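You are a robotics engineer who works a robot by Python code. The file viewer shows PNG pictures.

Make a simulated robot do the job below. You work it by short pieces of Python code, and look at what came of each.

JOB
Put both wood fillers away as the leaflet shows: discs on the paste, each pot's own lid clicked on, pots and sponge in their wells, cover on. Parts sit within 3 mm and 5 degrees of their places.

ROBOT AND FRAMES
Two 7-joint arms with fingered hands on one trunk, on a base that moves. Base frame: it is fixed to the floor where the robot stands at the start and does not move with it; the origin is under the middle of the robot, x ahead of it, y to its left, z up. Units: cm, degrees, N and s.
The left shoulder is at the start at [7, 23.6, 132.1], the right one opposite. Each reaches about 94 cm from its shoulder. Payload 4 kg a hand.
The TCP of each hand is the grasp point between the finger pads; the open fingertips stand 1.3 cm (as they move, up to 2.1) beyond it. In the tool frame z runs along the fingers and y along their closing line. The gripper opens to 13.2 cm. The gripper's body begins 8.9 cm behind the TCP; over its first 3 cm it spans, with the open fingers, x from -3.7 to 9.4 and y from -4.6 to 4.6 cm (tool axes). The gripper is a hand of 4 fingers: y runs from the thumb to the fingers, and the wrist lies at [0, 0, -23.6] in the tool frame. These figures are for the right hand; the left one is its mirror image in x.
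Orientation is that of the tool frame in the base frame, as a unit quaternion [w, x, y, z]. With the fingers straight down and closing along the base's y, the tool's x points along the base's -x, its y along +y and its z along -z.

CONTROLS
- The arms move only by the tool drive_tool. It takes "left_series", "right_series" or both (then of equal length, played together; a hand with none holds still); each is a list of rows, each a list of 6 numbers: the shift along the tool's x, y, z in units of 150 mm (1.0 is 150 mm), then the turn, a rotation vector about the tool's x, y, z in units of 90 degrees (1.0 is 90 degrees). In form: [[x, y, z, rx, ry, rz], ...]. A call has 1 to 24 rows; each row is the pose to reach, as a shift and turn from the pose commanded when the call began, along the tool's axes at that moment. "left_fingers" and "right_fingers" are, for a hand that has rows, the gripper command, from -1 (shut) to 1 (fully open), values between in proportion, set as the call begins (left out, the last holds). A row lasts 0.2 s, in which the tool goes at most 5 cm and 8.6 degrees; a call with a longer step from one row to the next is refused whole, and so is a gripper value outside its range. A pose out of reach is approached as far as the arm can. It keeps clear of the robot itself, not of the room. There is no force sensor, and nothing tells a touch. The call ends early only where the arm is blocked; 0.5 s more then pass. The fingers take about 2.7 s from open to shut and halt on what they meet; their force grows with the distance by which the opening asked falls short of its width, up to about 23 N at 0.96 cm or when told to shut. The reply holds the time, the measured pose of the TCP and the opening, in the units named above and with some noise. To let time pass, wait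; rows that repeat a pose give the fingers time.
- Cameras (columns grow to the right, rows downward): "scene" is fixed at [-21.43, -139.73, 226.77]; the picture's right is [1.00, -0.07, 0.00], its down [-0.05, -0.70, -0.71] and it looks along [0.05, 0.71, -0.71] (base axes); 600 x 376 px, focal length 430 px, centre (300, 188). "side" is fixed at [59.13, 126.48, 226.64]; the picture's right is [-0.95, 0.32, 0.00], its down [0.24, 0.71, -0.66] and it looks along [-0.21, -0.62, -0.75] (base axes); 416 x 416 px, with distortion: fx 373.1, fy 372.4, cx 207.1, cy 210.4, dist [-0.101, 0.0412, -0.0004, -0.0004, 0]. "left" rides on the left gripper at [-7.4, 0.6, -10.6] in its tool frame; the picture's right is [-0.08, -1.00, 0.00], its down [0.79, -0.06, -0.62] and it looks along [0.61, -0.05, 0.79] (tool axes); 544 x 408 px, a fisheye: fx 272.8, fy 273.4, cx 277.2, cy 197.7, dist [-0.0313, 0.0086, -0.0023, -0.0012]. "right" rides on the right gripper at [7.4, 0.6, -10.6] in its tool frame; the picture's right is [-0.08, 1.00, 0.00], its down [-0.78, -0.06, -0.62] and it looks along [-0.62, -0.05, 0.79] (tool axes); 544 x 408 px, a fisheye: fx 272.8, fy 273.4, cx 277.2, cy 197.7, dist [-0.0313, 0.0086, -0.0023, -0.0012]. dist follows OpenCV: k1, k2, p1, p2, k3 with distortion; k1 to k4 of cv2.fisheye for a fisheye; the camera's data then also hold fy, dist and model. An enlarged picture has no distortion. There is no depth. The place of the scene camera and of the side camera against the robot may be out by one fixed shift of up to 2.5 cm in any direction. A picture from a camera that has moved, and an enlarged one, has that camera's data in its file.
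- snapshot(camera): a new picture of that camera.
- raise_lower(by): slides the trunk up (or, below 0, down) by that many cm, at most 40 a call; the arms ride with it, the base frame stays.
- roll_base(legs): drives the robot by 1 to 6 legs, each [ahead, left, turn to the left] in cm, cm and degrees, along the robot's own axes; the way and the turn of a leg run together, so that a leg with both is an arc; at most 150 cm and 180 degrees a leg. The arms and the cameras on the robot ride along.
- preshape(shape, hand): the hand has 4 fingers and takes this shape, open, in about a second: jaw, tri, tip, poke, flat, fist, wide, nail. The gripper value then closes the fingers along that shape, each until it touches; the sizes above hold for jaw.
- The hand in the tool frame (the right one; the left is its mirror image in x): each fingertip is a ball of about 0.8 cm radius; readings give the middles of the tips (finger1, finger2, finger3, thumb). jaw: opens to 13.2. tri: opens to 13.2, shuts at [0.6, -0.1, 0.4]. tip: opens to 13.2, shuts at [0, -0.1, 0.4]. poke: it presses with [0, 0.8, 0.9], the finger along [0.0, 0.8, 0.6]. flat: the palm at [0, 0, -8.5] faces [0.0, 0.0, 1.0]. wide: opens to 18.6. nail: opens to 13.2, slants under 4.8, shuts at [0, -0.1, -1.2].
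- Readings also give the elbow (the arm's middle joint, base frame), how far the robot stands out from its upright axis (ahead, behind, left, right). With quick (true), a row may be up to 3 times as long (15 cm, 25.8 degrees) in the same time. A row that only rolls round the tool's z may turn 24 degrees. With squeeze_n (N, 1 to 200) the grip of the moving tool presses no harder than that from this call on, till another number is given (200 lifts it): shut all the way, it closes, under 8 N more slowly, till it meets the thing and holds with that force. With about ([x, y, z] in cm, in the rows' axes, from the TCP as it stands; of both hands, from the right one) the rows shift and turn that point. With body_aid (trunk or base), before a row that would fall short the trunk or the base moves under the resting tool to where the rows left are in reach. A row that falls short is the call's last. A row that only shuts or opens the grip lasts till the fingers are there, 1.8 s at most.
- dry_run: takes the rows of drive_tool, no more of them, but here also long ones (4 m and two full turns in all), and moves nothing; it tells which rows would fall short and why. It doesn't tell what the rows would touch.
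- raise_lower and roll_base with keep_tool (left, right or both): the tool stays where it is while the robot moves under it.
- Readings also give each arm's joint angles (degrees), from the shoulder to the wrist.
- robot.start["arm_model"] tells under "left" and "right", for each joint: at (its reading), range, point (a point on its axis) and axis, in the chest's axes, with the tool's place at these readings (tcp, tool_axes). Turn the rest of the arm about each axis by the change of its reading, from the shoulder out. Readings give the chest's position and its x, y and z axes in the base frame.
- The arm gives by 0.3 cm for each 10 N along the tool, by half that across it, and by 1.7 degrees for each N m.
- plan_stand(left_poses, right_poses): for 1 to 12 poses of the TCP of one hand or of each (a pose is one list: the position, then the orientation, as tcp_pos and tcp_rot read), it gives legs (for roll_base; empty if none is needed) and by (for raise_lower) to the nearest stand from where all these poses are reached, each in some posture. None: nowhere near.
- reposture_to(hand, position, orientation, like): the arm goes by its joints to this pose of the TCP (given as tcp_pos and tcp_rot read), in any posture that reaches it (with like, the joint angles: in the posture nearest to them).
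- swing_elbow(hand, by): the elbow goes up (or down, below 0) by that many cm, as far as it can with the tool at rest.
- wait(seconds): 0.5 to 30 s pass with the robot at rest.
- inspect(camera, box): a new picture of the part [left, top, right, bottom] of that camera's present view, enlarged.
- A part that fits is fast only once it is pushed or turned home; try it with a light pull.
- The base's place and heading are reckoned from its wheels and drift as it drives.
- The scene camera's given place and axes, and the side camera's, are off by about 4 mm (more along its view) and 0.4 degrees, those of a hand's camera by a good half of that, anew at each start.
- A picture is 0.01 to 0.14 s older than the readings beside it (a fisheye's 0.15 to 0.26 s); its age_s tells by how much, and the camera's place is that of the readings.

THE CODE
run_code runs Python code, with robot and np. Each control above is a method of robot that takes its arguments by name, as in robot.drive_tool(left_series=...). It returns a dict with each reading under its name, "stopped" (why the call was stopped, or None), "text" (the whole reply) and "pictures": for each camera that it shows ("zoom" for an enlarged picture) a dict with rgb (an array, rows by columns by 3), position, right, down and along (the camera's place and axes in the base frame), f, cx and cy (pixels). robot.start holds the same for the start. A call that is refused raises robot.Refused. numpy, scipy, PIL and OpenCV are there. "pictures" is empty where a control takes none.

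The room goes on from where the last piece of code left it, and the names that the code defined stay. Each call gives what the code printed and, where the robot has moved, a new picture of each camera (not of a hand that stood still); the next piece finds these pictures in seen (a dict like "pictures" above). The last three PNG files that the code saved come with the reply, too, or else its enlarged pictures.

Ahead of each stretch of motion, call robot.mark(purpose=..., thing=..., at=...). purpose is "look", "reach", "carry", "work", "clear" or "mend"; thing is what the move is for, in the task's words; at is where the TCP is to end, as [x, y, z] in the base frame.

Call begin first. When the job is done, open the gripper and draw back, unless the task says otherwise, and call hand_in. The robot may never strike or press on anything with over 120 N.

Request:
begin()

```text
The code runs in /workdir/runs/start0.
t: 0.0
left_tcp_pos: [50.85, 43.13, 113.28]
left_tcp_rot: [-0.002, 0.0, 1.0, -0.001]
left_finger_gap: 13.17
left_shape: jaw
left_fingertips: [[-2.28, 7.5, 0.53], [0.03, 7.34, 0.53], [2.29, 7.4, 0.45], [0.03, -7.58, 0.36]]
left_joint angles: [-30.1, 134.4, 19.9, 100.2, -64.0, 33.2, -142.2]
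left_elbow: [22.18, 47.71, 152.22]
right_tcp_pos: [48.6, 0.08, 117.61]
right_tcp_rot: [-0.001, -0.001, 1.0, -0.001]
right_finger_gap: 13.19
right_shape: jaw
right_fingertips: [[2.28, 7.37, 0.49], [0.02, 7.39, 0.51], [-2.35, 7.36, 0.53], [0.0, -7.49, 0.4]]
right_joint angles: [140.4, 4.8, -125.0, 101.3, -50.7, 43.7, 96.2]
right_elbow: [30.54, -24.15, 157.84]
trunk travel left (down, up): [-80.0, 14.0]
robot x, y, heading: [0.22, 0.11, 0.1]
stands out: [60.9, 28.8, 56.1, 30.9]
chest position: [0.5, 0.17, 132.12]
chest axes: [[1.0, 0.0, -0.0033], [0.0, 1.0, -0.0016], [0.0033, 0.0016, 1.0]]
at 0 s; pictures: scene, right, left, side
```

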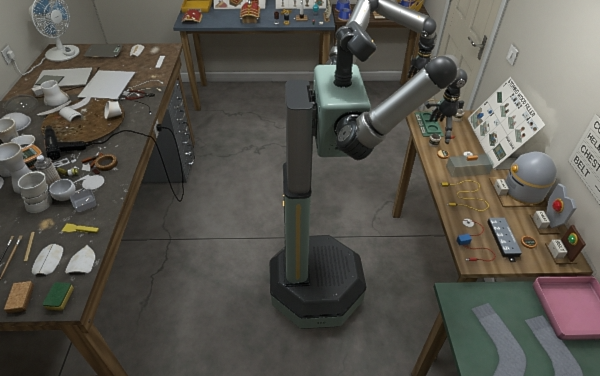

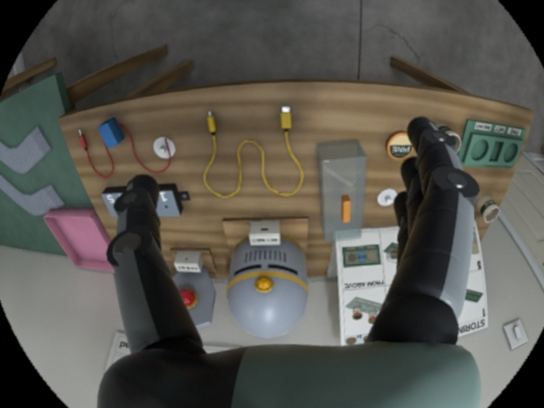

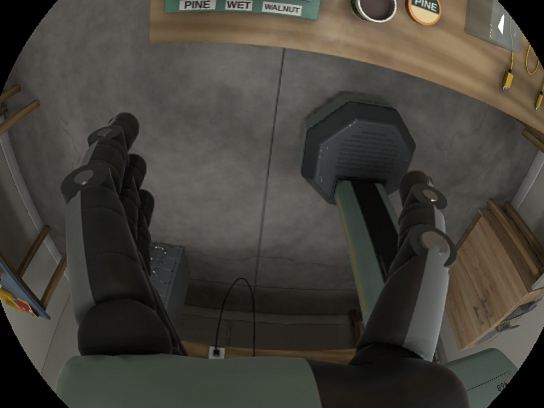

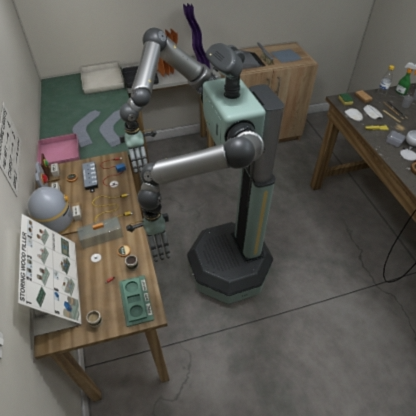

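```python
import numpy as np, cv2, json
from PIL import Image
print(robot.start.keys())
for k,v in robot.start['pictures'].items():
    print(k,{a:b for a,b in v.items() if a!='rgb'})
print(robot.start['arm_model'])
r1=robot.inspect(camera='scene',box=[460,70,560,175])
r2=robot.inspect(camera='side',box=[5,210,125,330])
r3=robot.inspect(camera='side',box=[70,210,180,335])
```

```text
dict_keys(['stopped', 'text', 't', 'left_tcp_pos', 'left_tcp_rot', 'left_finger_gap', 'left_shape', 'left_fingertips', 'left_joint angles', 'left_elbow', 'right_tcp_pos', 'right_tcp_rot', 'right_finger_gap', 'right_shape', 'right_fingertips', 'right_joint angles', 'right_elbow', 'trunk travel left (down, up)', 'robot x, y, heading', 'stands out', 'chest position', 'chest axes', 'pictures', 'arm_model'])
scene {'position': array([ -21.43, -139.73,  226.77]), 'right': array([ 0.9979, -0.0652,  0.    ]), 'down': array([-0.046 , -0.7039, -0.7088]), 'along': array([ 0.0462,  0.7073, -0.7054]), 'f': 429.9, 'cx': 300.0, 'cy': 188.0, 'age_s': 0.049}
right {'position': array([ 41.28,   0.51, 128.32]), 'right': array([ 7.820e-02,  9.969e-01, -6.000e-04]), 'down': array([ 0.7853, -0.0613,  0.6161]), 'along': array([ 0.6142, -0.0486, -0.7876]), 'f': 272.8, 'cx': 277.2, 'cy': 197.7, 'fy': 273.4, 'dist': array([-0.0313,  0.0086, -0.0023, -0.0012]), 'model': 'fisheye', 'age_s': 0.183}
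left {'position': array([ 58.25,  43.91, 123.89]), 'right': array([ 7.71e-02, -9.97e-01,  9.00e-04]), 'down': array([-0.7841, -0.0601,  0.6176]), 'along': array([-0.6158, -0.0483, -0.7865]), 'f': 272.8, 'cx': 277.2, 'cy': 197.7, 'fy': 273.4, 'dist': array([-0.0313,  0.0086, -0.0023, -0.0012]), 'model': 'fisheye', 'age_s': 0.227}
side {'position': array([ 59.13, 126.48, 226.64]), 'right': array([-0.9461,  0.3239,  0.    ]), 'down': array([ 0.2443,  0.7138, -0.6563]), 'along': array([-0.2126, -0.6209, -0.7545]), 'f': 373.1, 'cx': 207.1, 'cy': 210.4, 'fy': 372.4, 'dist': array([-0.101 ,  0.0412, -0.0004, -0.0004,  0.    ]), 'model': 'radial', 'age_s': 0.025}
{'left': {'at': [-30.13, 134.35, 19.91, 100.25, -64.04, 33.16, -142.21], 'range': [[-66.0, 170.0], [-23.0, 147.0], [-147.0, 147.0], [2.0, 144.0], [-84.0, 84.0], [-115.0, 115.0], [-172.0, 172.0]], 'point': [[6.56, 16.02, 0.07], [6.56, 23.35, 0.09], [10.2, 30.79, 6.41], [21.62, 47.4, 20.36], [47.29, 39.37, 11.93], [49.96, 42.77, 5.39], [49.99, 42.78, -0.11]], 'axis': [[0.0, -1.0, -0.0016], [0.8666, 0.0008, -0.499], [-0.3489, -0.7141, -0.6069], [-0.0404, 0.6585, -0.7515], [-0.5099, -0.6604, -0.5512], [-0.7903, 0.6127, -0.0031], [-0.0056, -0.0021, 1.0]], 'slides': [False, False, False, False, False, False, False], 'tcp': [50.09, 42.82, -18.25], 'tool_axes': [[-1.0, -0.0001, -0.0056], [-0.0001, 1.0, 0.0021], [0.0056, 0.0021, -1.0]]}, 'right': {'at': [140.43, 4.77, -125.02, 101.28, -50.68, 43.67, 96.21], 'range': [[-66.0, 170.0], [-23.0, 147.0], [-147.0, 147.0], [2.0, 144.0], [-84.0, 84.0], [-115.0, 115.0], [-172.0, 172.0]], 'point': [[6.56, -16.43, 0.02], [6.56, -23.76, 0.01], [13.15, -24.64, 8.04], [30.05, -24.13, 25.79], [42.21, -0.99, 15.23], [47.63, -0.39, 9.59], [47.66, -0.38, 4.09]], 'axis': [[0.0, -1.0, -0.0016], [0.773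, 0.001, -0.6344], [0.6322, -0.0844, 0.7702], [-0.6027, 0.5711, 0.5573], [0.7152, 0.0769, 0.6947], [-0.1082, 0.9941, 0.0014], [0.0056, 0.002, -1.0]], 'slides': [False, False, False, False, False, False, False], 'tcp': [47.76, -0.34, -14.05], 'tool_axes': [[-1.0, 0.0, -0.0056], [0.0, 1.0, 0.002], [0.0056, 0.002, -1.0]]}}
at 0 s; pictures: 002_zoom.png, 003_zoom.png, 004_zoom.png
```

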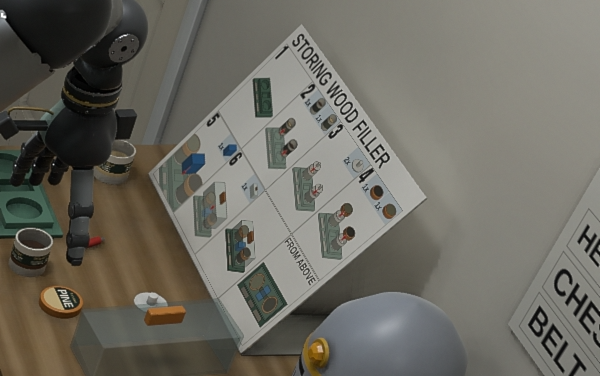

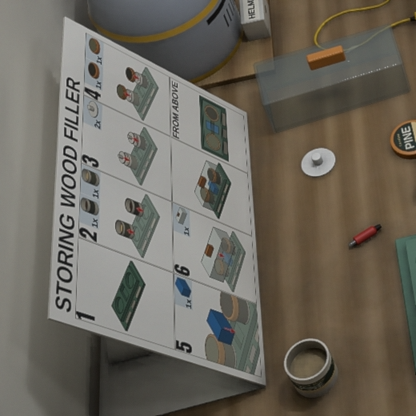

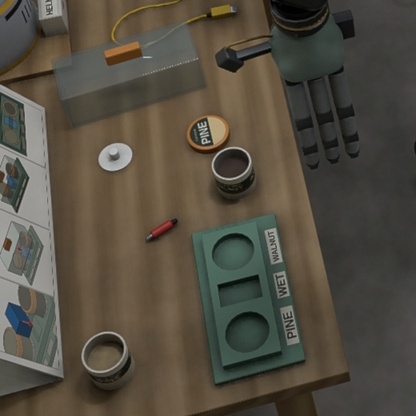

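```python
def save(im,name,scale=1,rot=0):
    im=Image.fromarray(np.asarray(im))
    if rot: im=im.rotate(rot,expand=True,resample=Image.BICUBIC)
    if scale!=1: im=im.resize((int(im.width*scale),int(im.height*scale)),Image.LANCZOS)
    im.save(name)
a=robot.inspect(camera='side',box=[18,215,78,275])
b=robot.inspect(camera='side',box=[22,262,87,327])
c=robot.inspect(camera='scene',box=[478,85,536,165])
save(a['pictures']['zoom']['rgb'],'a.png',2,-90)
save(b['pictures']['zoom']['rgb'],'b.png',2,-90)
save(c['pictures']['zoom']['rgb'],'c.png',2,45)
print({k:v for k,v in a['pictures']['zoom'].items() if k!='rgb'},c['pictures']['zoom']['rgb'].shape)
```

```text
{'position': array([ 59.13, 126.48, 226.64]), 'right': array([-0.9461,  0.3239,  0.    ]), 'down': array([ 0.2443,  0.7138, -0.6563]), 'along': array([-0.2126, -0.6209, -0.7545]), 'f': 2437.9, 'cx': 1269.3, 'cy': -24.5, 'age_s': 0.025} (376, 600, 3)
at 0 s; pictures: a.png, b.png, c.png
```

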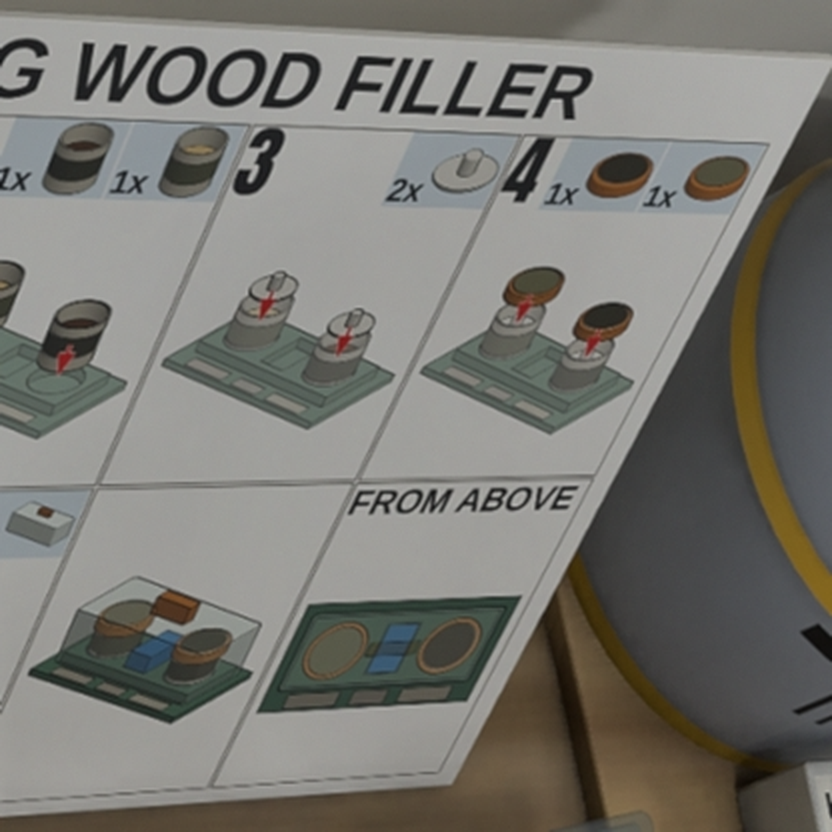

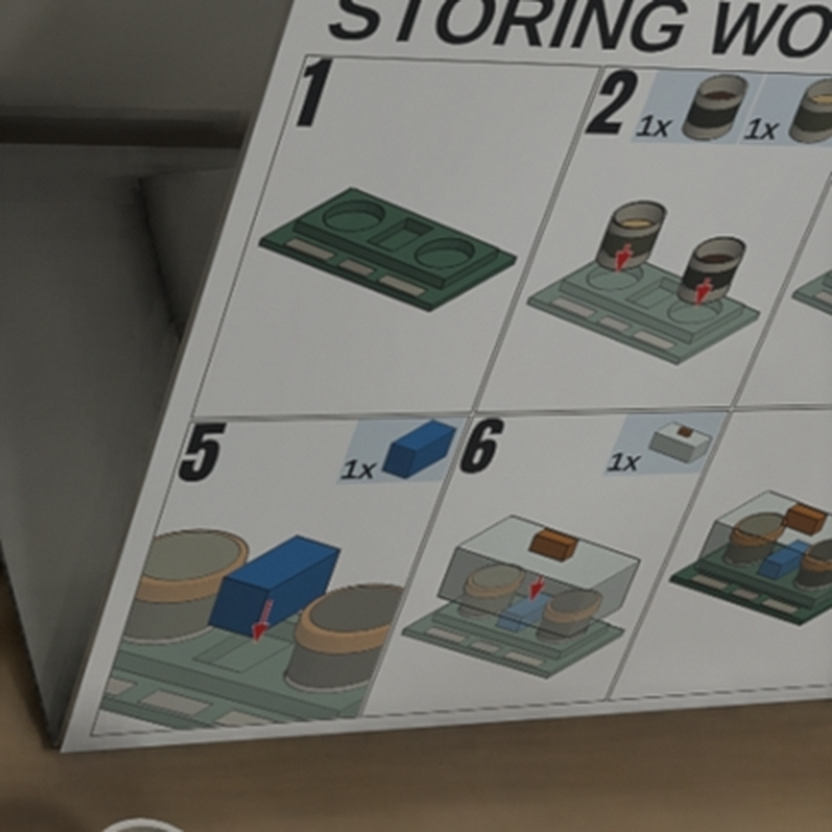

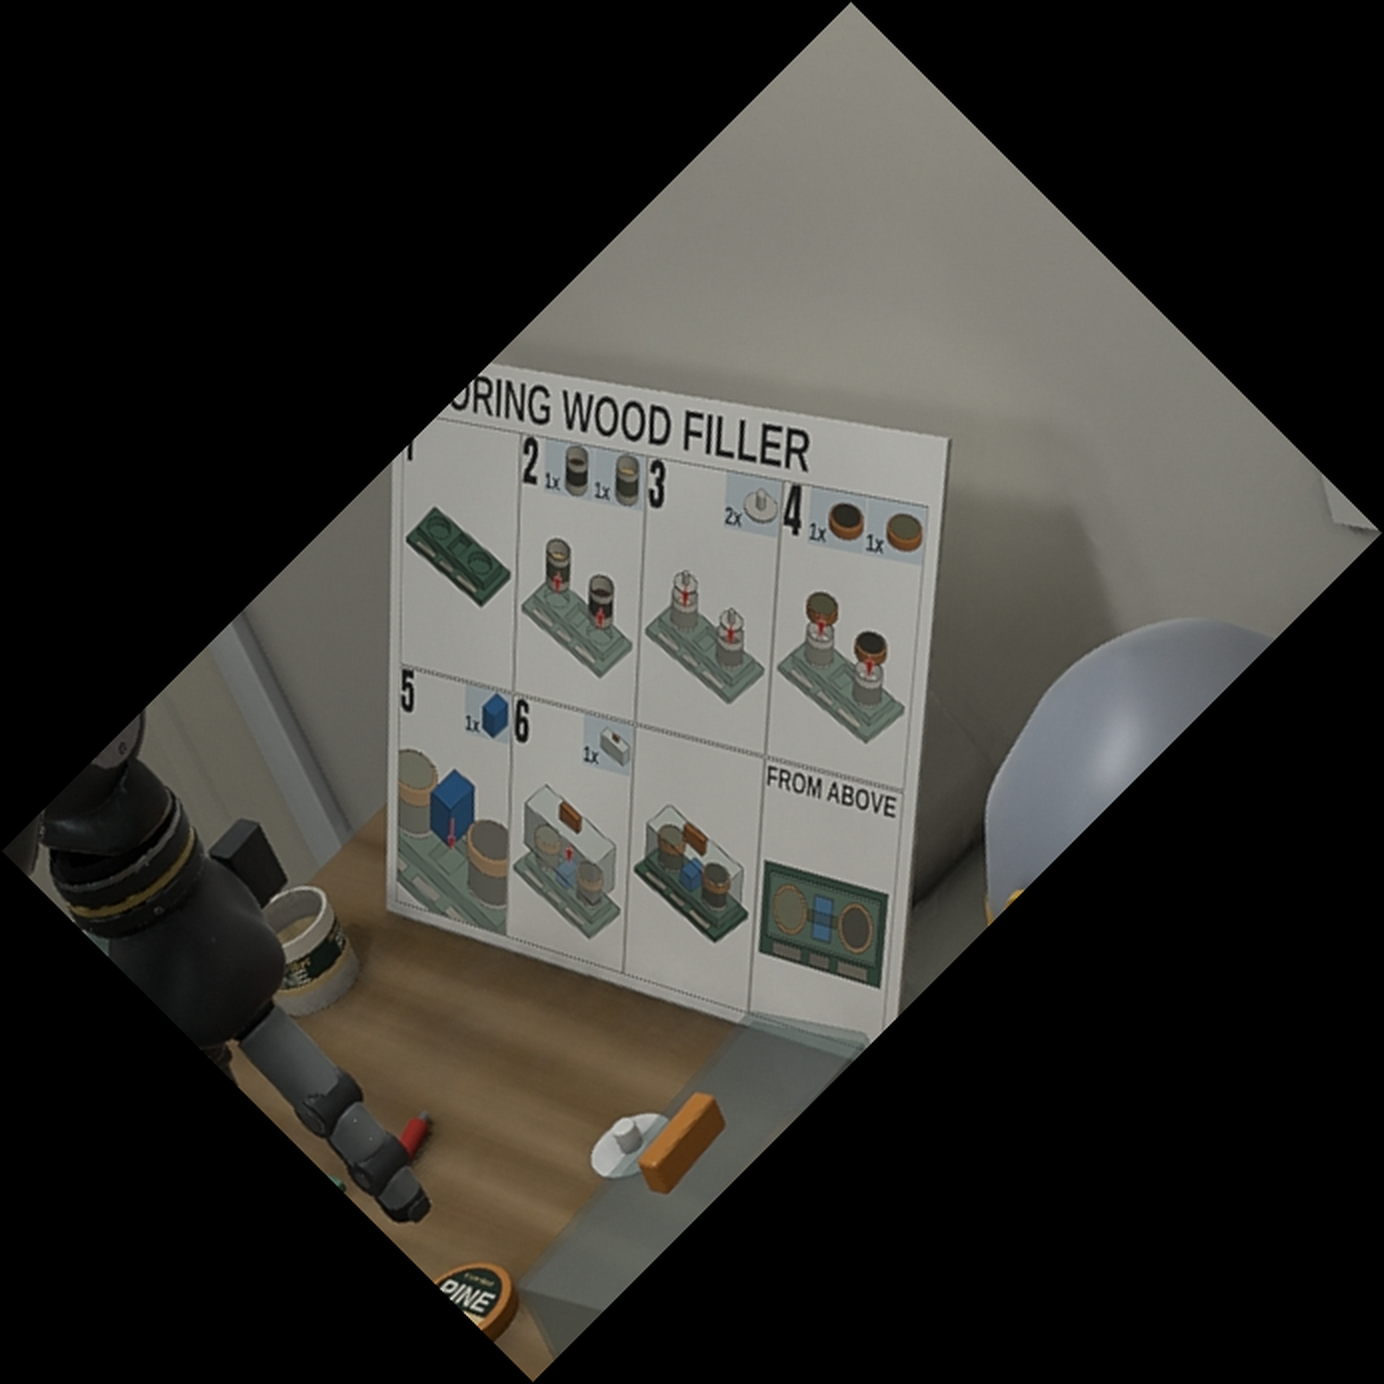

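```python
a=robot.inspect(camera='side',box=[45,140,150,245])
b=robot.inspect(camera='scene',box=[440,180,600,290])
c=robot.inspect(camera='right',box=[50,90,300,290])
save(a['pictures']['zoom']['rgb'],'a.png',2)
save(b['pictures']['zoom']['rgb'],'b.png',2)
save(c['pictures']['zoom']['rgb'],'c.png',2)
```

```text
at 0 s; pictures: a.png, b.png, c.png
```

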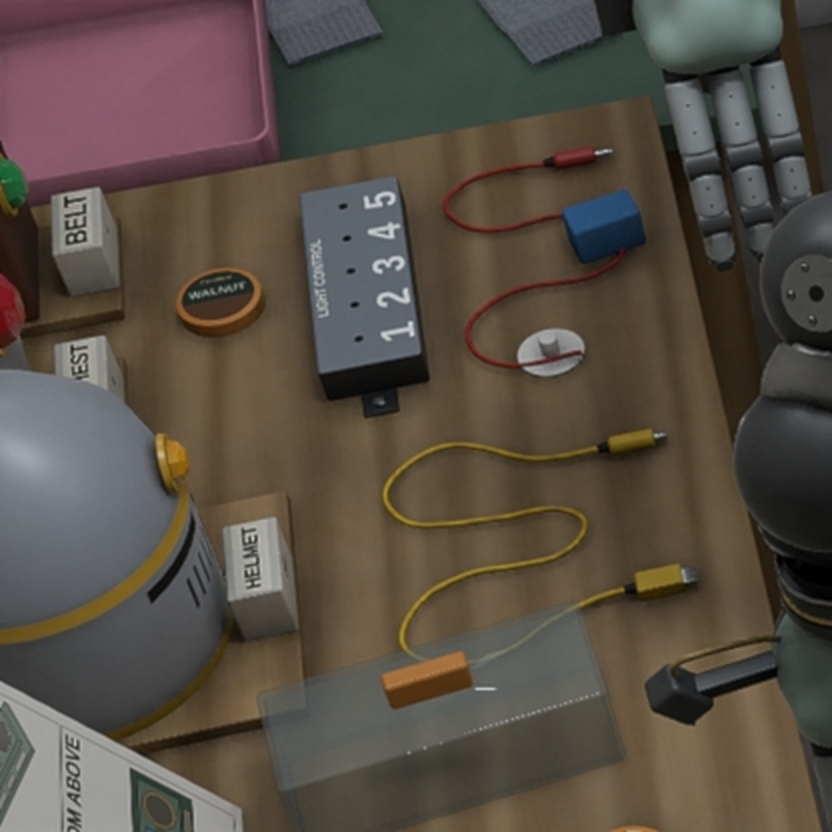

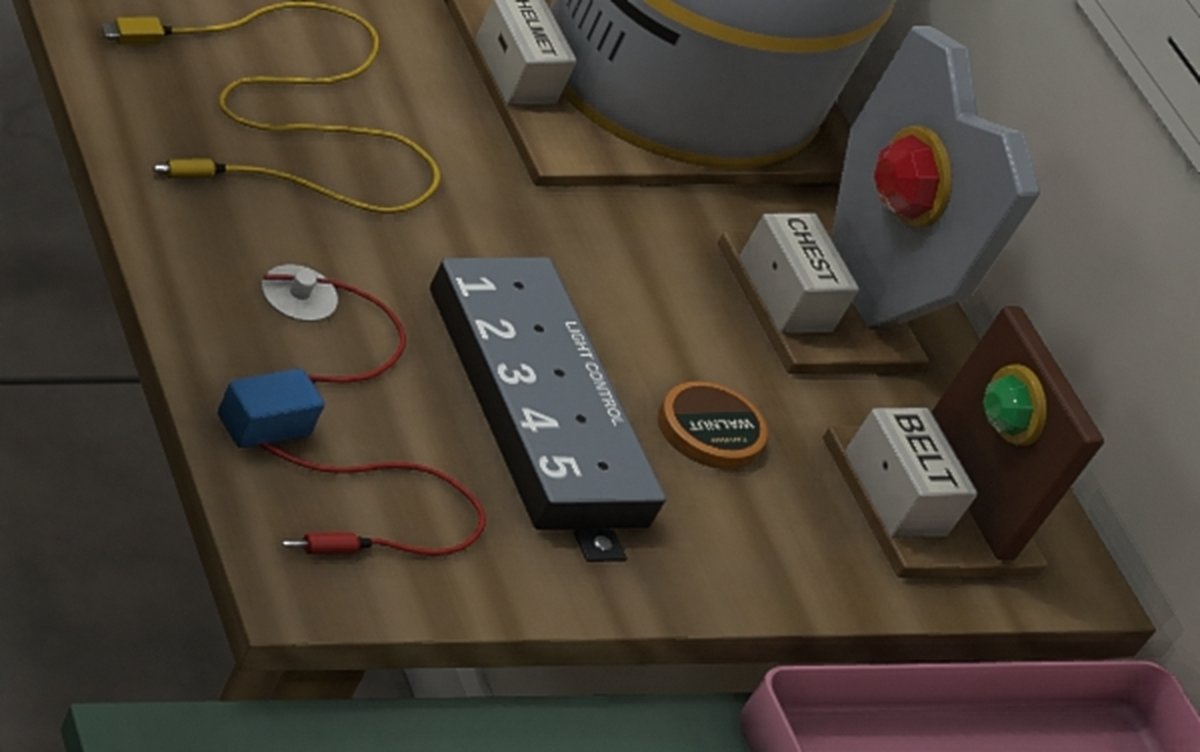

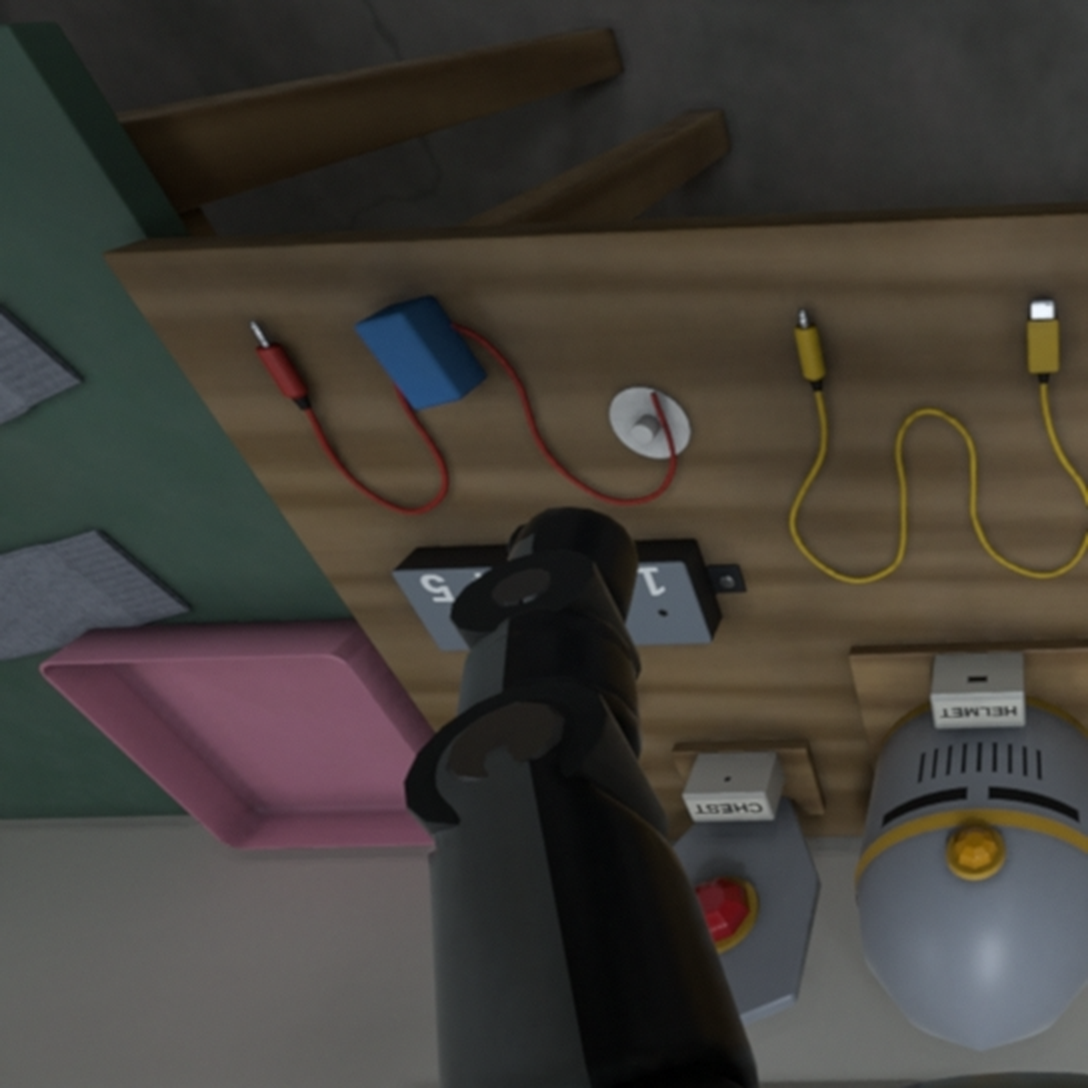

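```python
a=robot.inspect(camera='side',box=[95,150,135,195])
b=robot.inspect(camera='scene',box=[445,212,515,262])
c=robot.inspect(camera='right',box=[85,105,185,185])
save(a['pictures']['zoom']['rgb'],'a.png',2)
save(b['pictures']['zoom']['rgb'],'b.png',2)
save(c['pictures']['zoom']['rgb'],'c.png',2)
Z={}
Z['side_R']=a['pictures']['zoom'];Z['scene_R']=b['pictures']['zoom'];Z['right_R']=c['pictures']['zoom']
for k,z in Z.items(): print(k,{k:v for k,v in z.items() if k!='rgb'},z['rgb'].shape)
```

```text
side_R {'position': array([ 59.13, 126.48, 226.64]), 'right': array([-0.9461,  0.3239,  0.    ]), 'down': array([ 0.2443,  0.7138, -0.6563]), 'along': array([-0.2126, -0.6209, -0.7545]), 'f': 3395.7, 'cx': 1052.8, 'cy': 556.6, 'age_s': 0.025} (416, 416, 3)
scene_R {'position': array([ -21.43, -139.73,  226.77]), 'right': array([ 0.9979, -0.0652,  0.    ]), 'down': array([-0.046 , -0.7039, -0.7088]), 'along': array([ 0.0462,  0.7073, -0.7054]), 'f': 3232.9, 'cx': -1053.6, 'cy': -180.5, 'age_s': 0.049} (376, 600, 3)
right_R {'position': array([ 41.28,   0.51, 128.32]), 'right': array([ 7.820e-02,  9.969e-01, -6.000e-04]), 'down': array([ 0.7853, -0.0613,  0.6161]), 'along': array([ 0.6142, -0.0486, -0.7876]), 'f': 960.9, 'cx': 883.2, 'cy': 507.9, 'age_s': 0.183} (544, 544, 3)
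at 0 s; pictures: a.png, b.png, c.png
```

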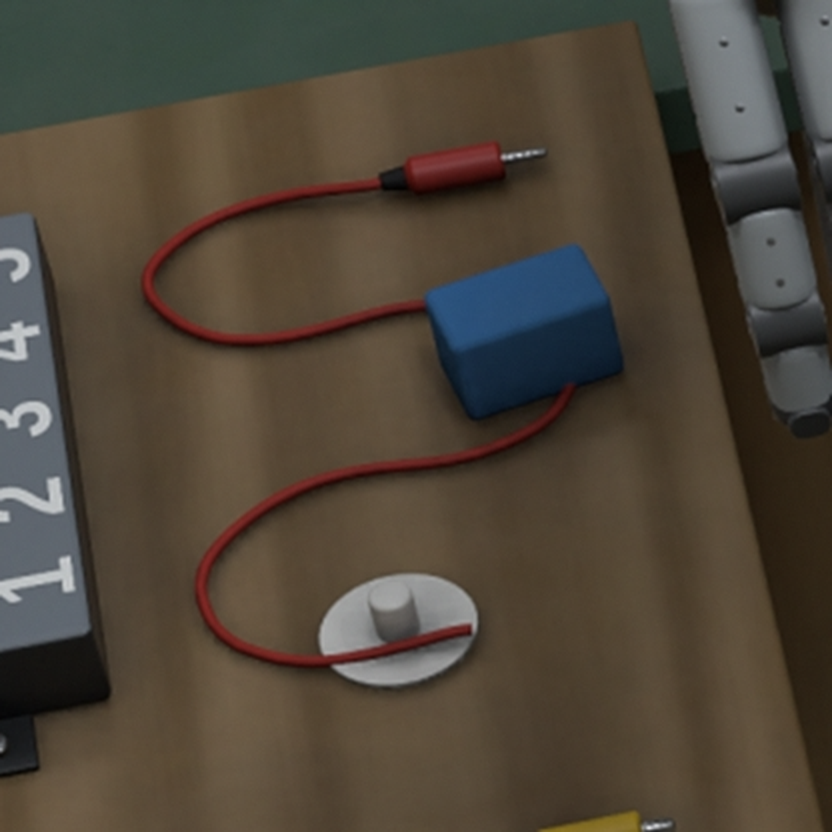

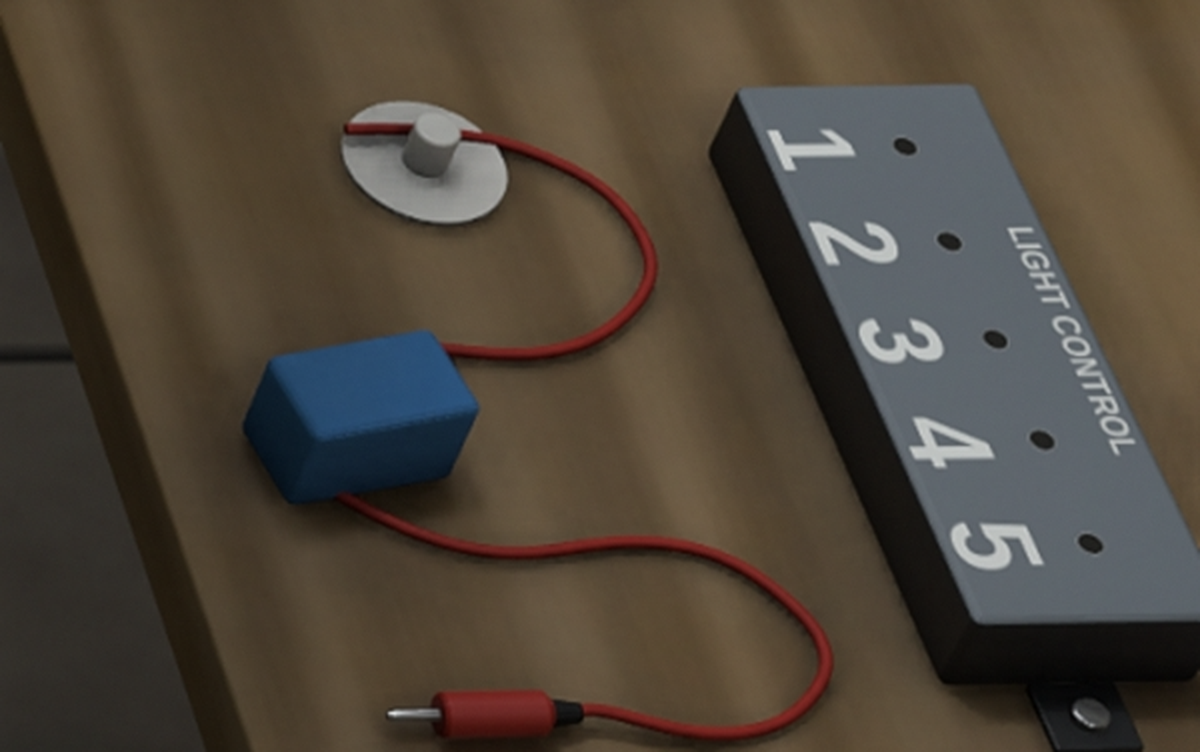

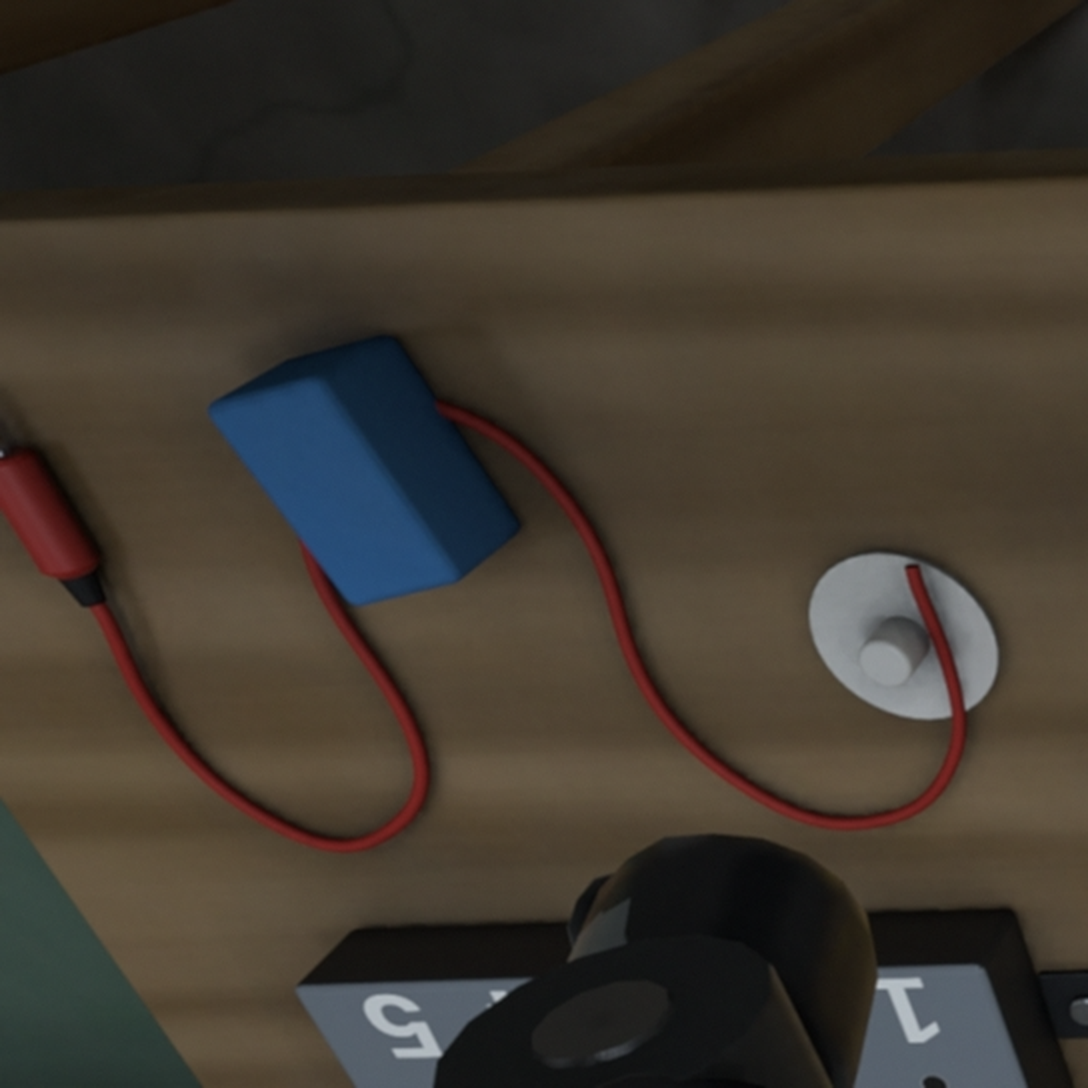

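```python
def zoom(cam,box,key=None):
    z=robot.inspect(camera=cam,box=[int(x) for x in box])['pictures']['zoom']
    if key: Z[key]=z
    return z
def grid(z,name,scale=2,step=50,gain=1.0):
    im=np.clip(z['rgb'].astype(float)*gain,0,255).astype(np.uint8)
    im=cv2.resize(im,None,fx=scale,fy=scale,interpolation=cv2.INTER_CUBIC)
    Image.fromarray(im).save(name)
zoom('side',[110,265,170,330],'side_T'); grid(Z['side_T'],'a.png',2,gain=1.3)
zoom('right',[440,100,544,230],'right_T'); grid(Z['right_T'],'b.png',2,gain=1.3)
zoom('left',[150,0,450,60],'left_T'); grid(Z['left_T'],'c.png',2,gain=1.3)
for k in ['side_T','right_T','left_T']: print(k,{k:v for k,v in Z[k].items() if k!='rgb'},Z[k]['rgb'].shape)
```

```text
side_T {'position': array([ 59.13, 126.48, 226.64]), 'right': array([-0.9461,  0.3239,  0.    ]), 'down': array([ 0.2443,  0.7138, -0.6563]), 'along': array([-0.2126, -0.6209, -0.7545]), 'f': 2316.1, 'cx': 629.7, 'cy': -340.9, 'age_s': 0.025} (416, 416, 3)
right_T {'position': array([ 41.28,   0.51, 128.32]), 'right': array([ 7.820e-02,  9.969e-01, -6.000e-04]), 'down': array([ 0.7853, -0.0613,  0.6161]), 'along': array([ 0.6142, -0.0486, -0.7876]), 'f': 523.9, 'cx': -363.3, 'cy': 387.3, 'age_s': 0.183} (544, 544, 3)
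left_T {'position': array([ 58.25,  43.91, 123.89]), 'right': array([ 7.71e-02, -9.97e-01,  9.00e-04]), 'down': array([-0.7841, -0.0601,  0.6176]), 'along': array([-0.6158, -0.0483, -0.7865]), 'f': 329.8, 'cx': 215.2, 'cy': 551.3, 'age_s': 0.227} (544, 544, 3)
at 0 s; pictures: a.png, b.png, c.png
```

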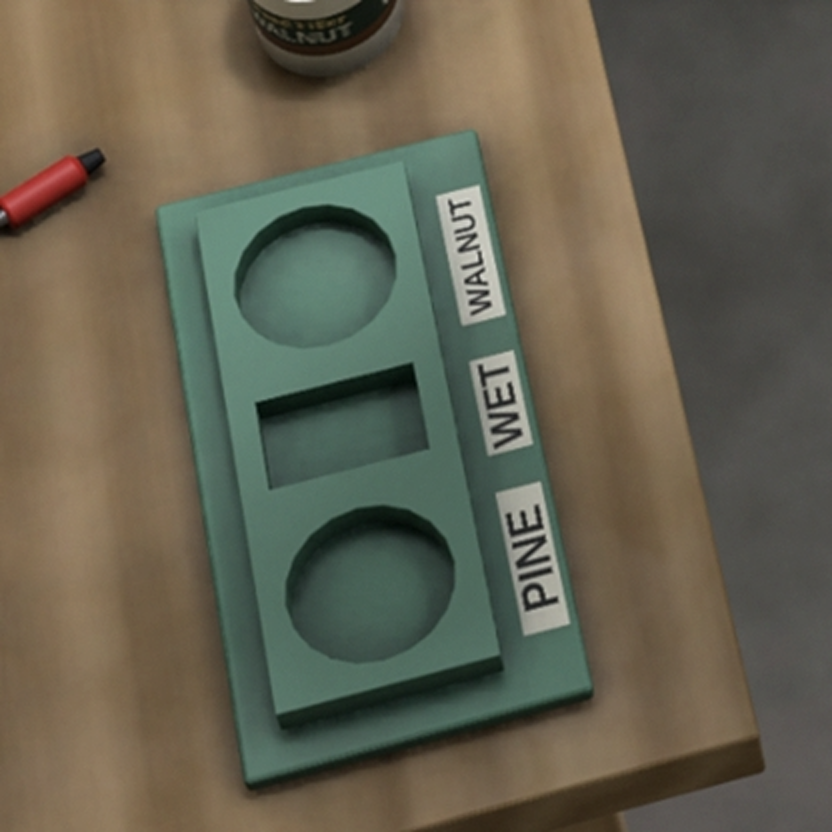

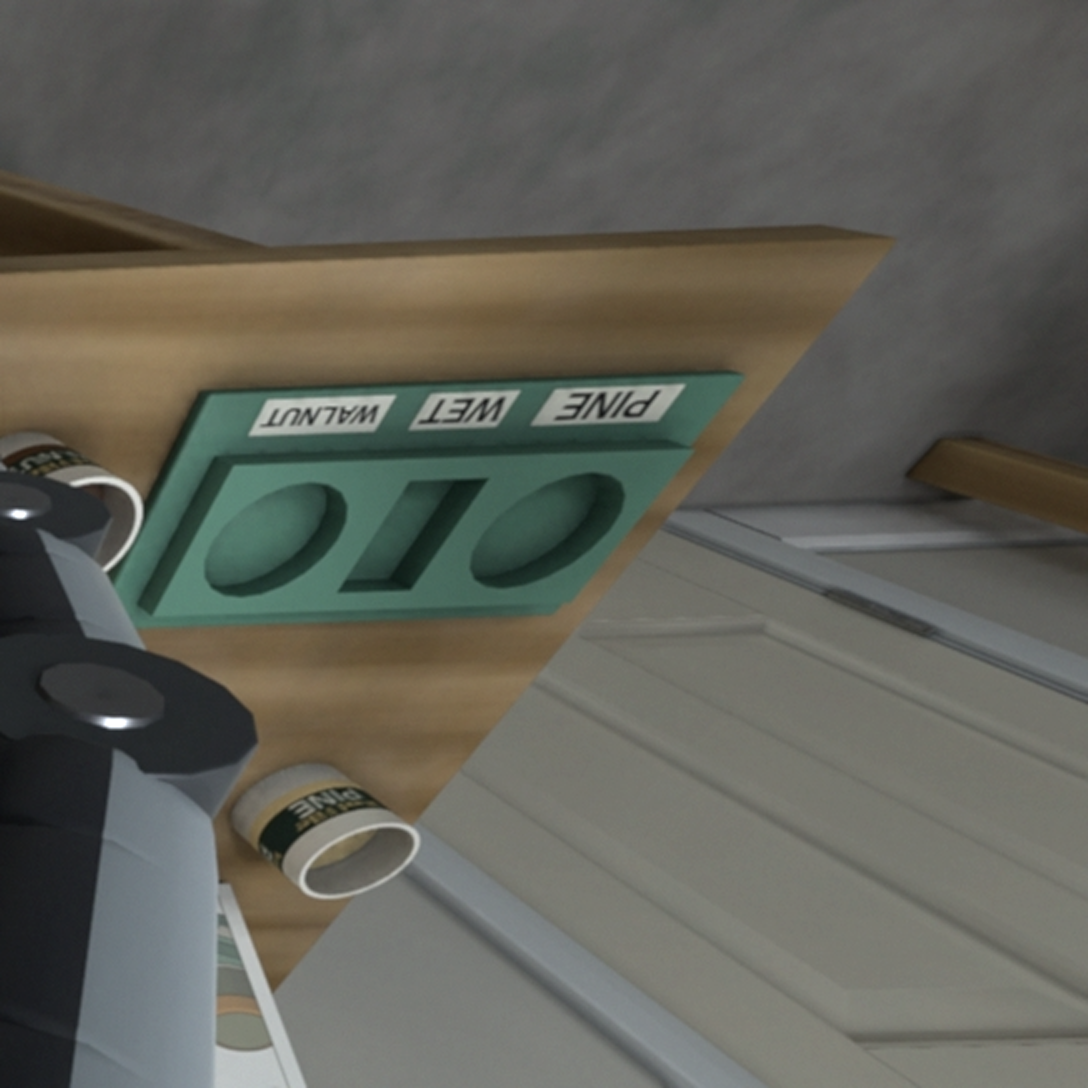

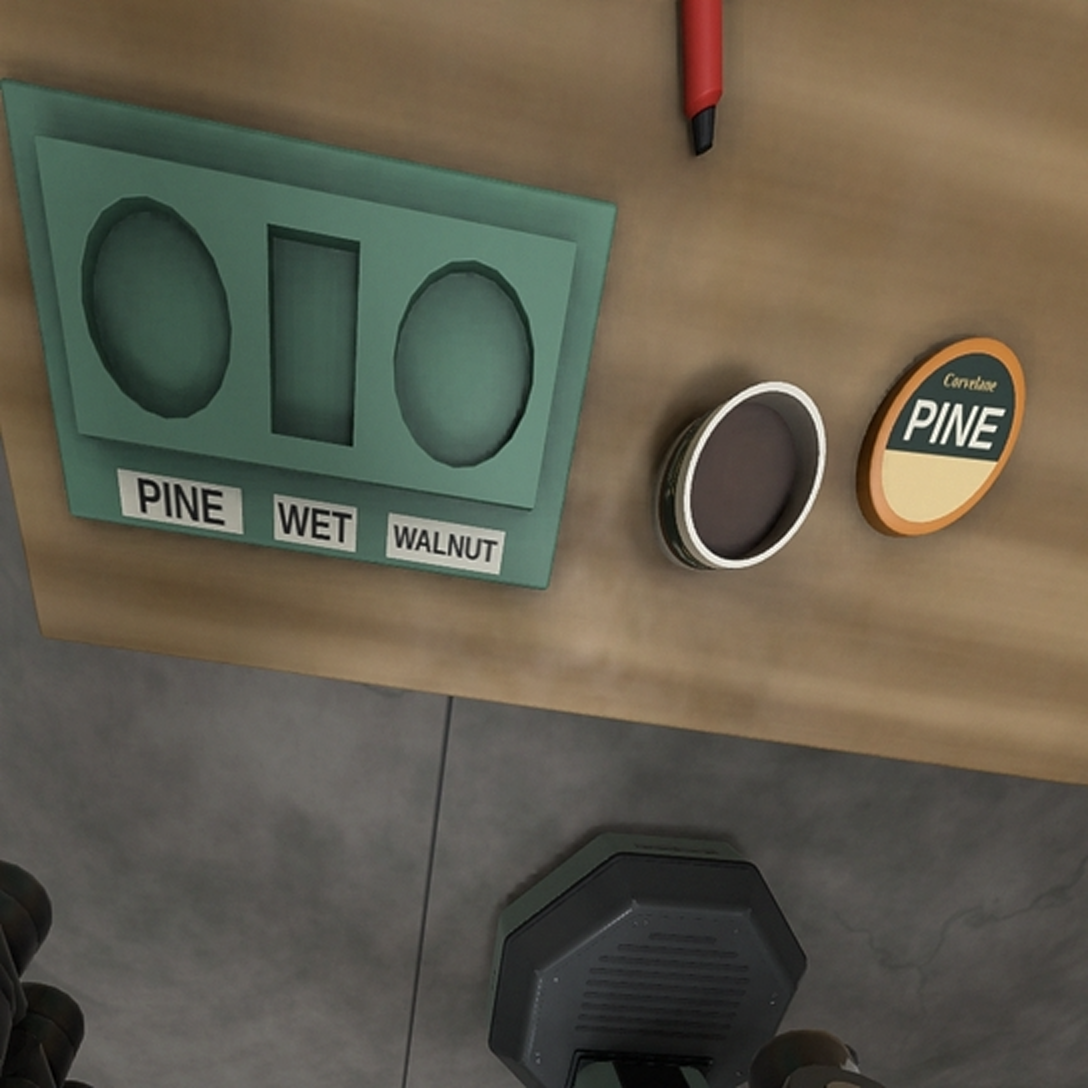

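```python
from scipy.spatial.transform import Rotation as Rot
from scipy.optimize import least_squares
np.set_printoptions(precision=2,suppress=True,linewidth=150)
def camR(z): return np.array([z['right'],z['down'],z['along']]).T
def ray(z,u,v):
    d=camR(z)@np.array([(u-z['cx'])/z['f'],(v-z['cy'])/z.get('fy',z['f']),1.0]); return np.array(z['position'],float),d/np.linalg.norm(d)
def proj(z,P):
    q=(np.atleast_2d(P)-z['position'])@camR(z)
    return np.stack([z['cx']+z['f']*q[:,0]/q[:,2],z['cy']+z.get('fy',z['f'])*q[:,1]/q[:,2]],1)
def onz(z,u,v,h):
    o,d=ray(z,u,v); return o+d*(h-o[2])/d[2]
def tri(obs,s=2):
    A=np.zeros((3,3));b=np.zeros(3);R=[]
    for k,u,v in obs:
        o,d=ray(Z[k] if isinstance(k,str) else k,u/s,v/s);M=np.eye(3)-np.outer(d,d);A+=M;b+=M@o;R.append((o,M))
    P=np.linalg.solve(A,b); return P,[round(float(np.linalg.norm(M@(P-o))),2) for o,M in R]
pts={'wA':[(256,402),(338,592),(360,240)],'wB':[(414,363),(411,481),(353,447)],'wC':[(429,450),(487,479),(271,433)],'wD':[(268,489),(409,590),(267,224)],
'pA':[(198,213),(152,615),(577,241)],'pB':[(404,162),(231,462),(532,508)],'pC':[(501,656),(695,450),(79,433)],'pD':[(278,713),(571,604),(35,135)],
'tab':[(757,736),(896,238),(42,637)],'bB':[(477,130),(202,392),(548,588)],'bC':[(591,688),(744,374),(72,515)]}
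for n,(s,r,l) in pts.items():
    P,e=tri([('right_T',*r),('left_T',*l)]); P2,e2=tri([('side_T',*s),('right_T',*r),('left_T',*l)])
    print(n,P,e,P2,e2,onz(Z['side_T'],s[0]/2,s[1]/2,P[2])-P)
```

```text
wA [67.94 47.21 85.43] [0.01, 0.01] [67.17 46.33 86.91] [0.6, 0.51, 0.83] [-1.11 -2.22  0.  ]
wB [62.57 47.4  85.46] [0.08, 0.08] [61.97 46.57 86.83] [0.66, 0.49, 0.81] [-1.06 -2.11 -0.  ]
wC [62.78 50.79 85.29] [0.12, 0.12] [62.16 49.81 86.78] [0.63, 0.54, 0.82] [-1.07 -2.27 -0.  ]
wD [68.14 50.58 85.26] [0.06, 0.06] [67.34 49.53 86.87] [0.56, 0.55, 0.83] [-1.08 -2.41 -0.  ]
pA [68.54 39.28 85.4 ] [0.0, 0.0] [67.76 38.65 86.76] [0.71, 0.45, 0.9] [-1.17 -2.11 -0.  ]
pB [61.27 39.63 85.16] [0.05, 0.05] [60.7  38.94 86.55] [0.8, 0.44, 0.95] [-1.07 -2.29  0.  ]
pC [62.15 58.72 85.27] [0.11, 0.11] [61.54 57.49 86.78] [0.58, 0.54, 0.73] [-1.1 -2.3  0. ]
pD [69.44 58.42 85.3 ] [0.07, 0.07] [68.55 57.12 86.92] [0.49, 0.56, 0.72] [-1.2 -2.4  0. ]
tab [54.81 63.24 83.05] [0.17, 0.17] [54.43 61.81 84.65] [0.63, 0.55, 0.78] [-0.97 -2.52  0.  ]
bB [58.64 38.21 83.79] [0.09, 0.09] [58.11 37.58 85.11] [0.85, 0.43, 0.95] [-1.15 -2.17  0.  ]
bC [59.58 60.24 83.86] [0.12, 0.12] [59.05 58.89 85.47] [0.58, 0.55, 0.77] [-1.03 -2.48  0.  ]
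at 0 s; pictures: none, as the robot has not moved
```

```python
zoom('side',[75,210,145,280],'side_M'); grid(Z['side_M'],'a.png',2,gain=1.3)
zoom('right',[305,120,425,250],'right_M'); grid(Z['right_M'],'b.png',2,gain=1.3)
zoom('scene',[415,125,505,190],'scene_M'); grid(Z['scene_M'],'c.png',2,gain=1.3)
```

```text
at 0 s; pictures: a.png, b.png, c.png
```

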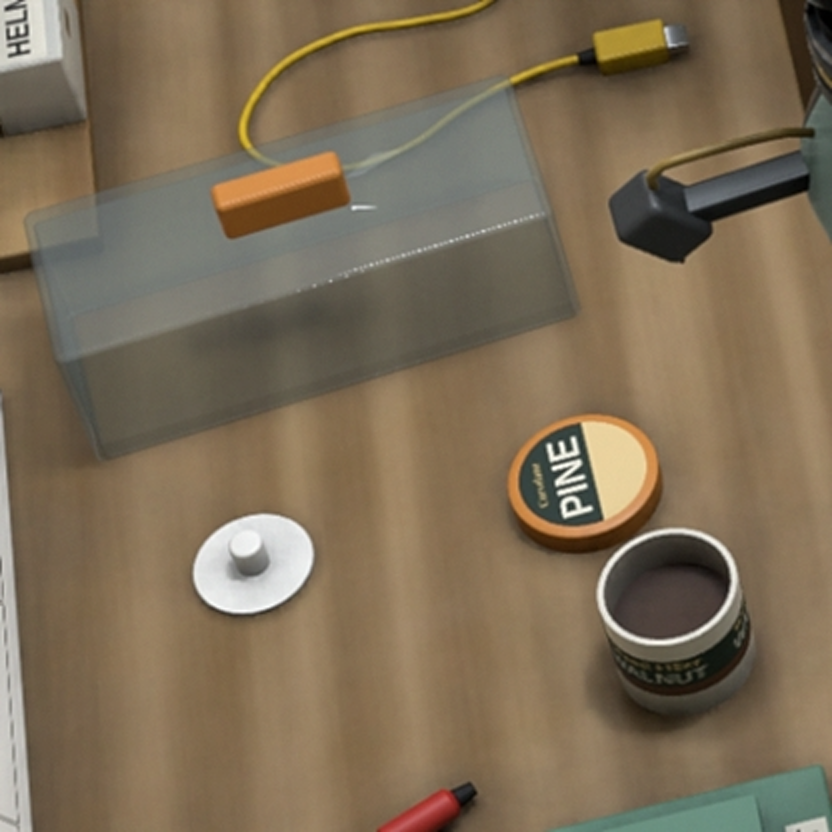

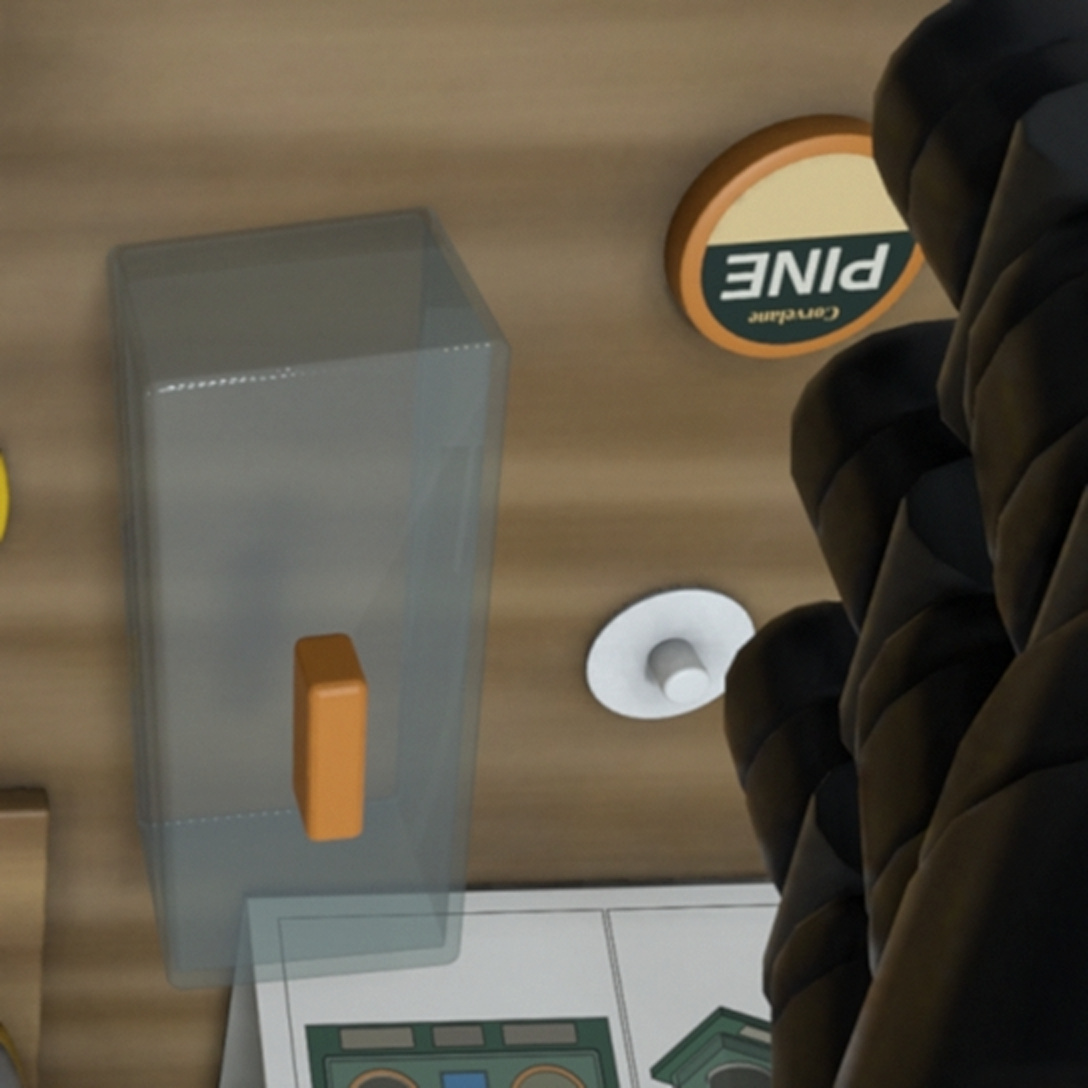

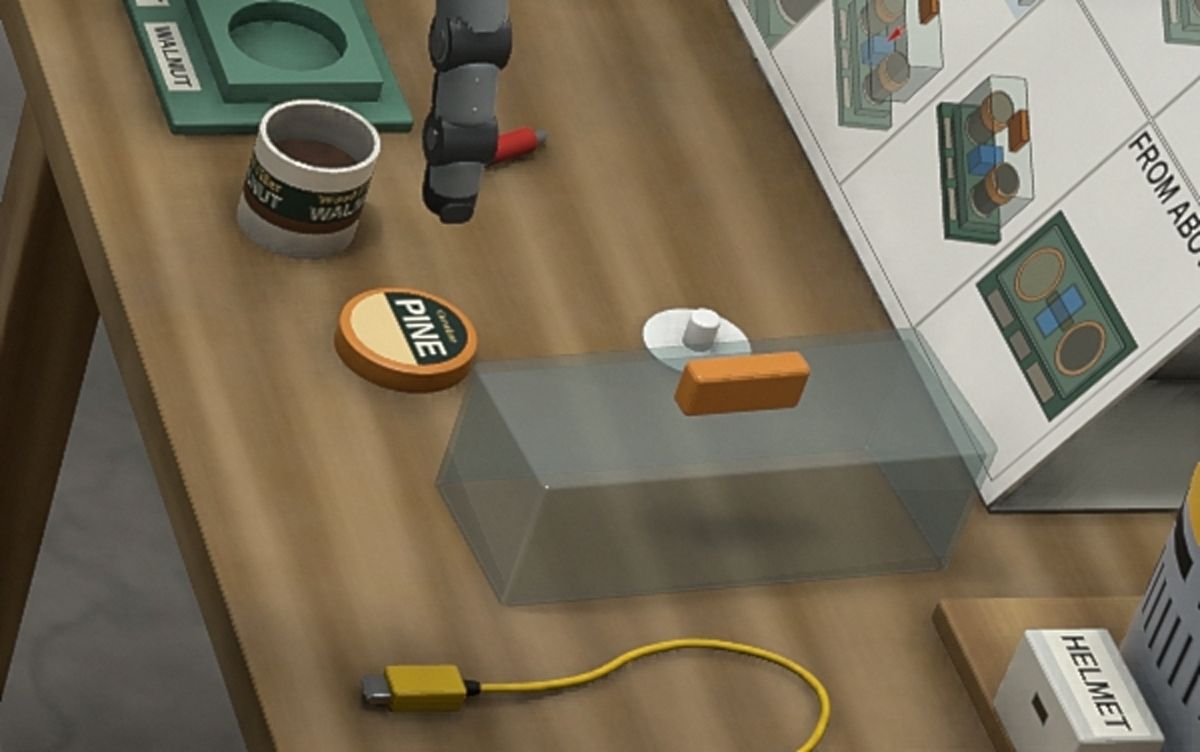

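```python
zoom('side',[70,295,120,345],'side_P'); grid(Z['side_P'],'a.png',2,gain=1.3)
zoom('scene',[500,215,570,265],'scene_W'); grid(Z['scene_W'],'b.png',2,gain=1.3)
zoom('left',[340,0,544,40],'left_M'); grid(Z['left_M'],'c.png',2,gain=1.3)
```

```text
at 0 s; pictures: a.png, b.png, c.png
```

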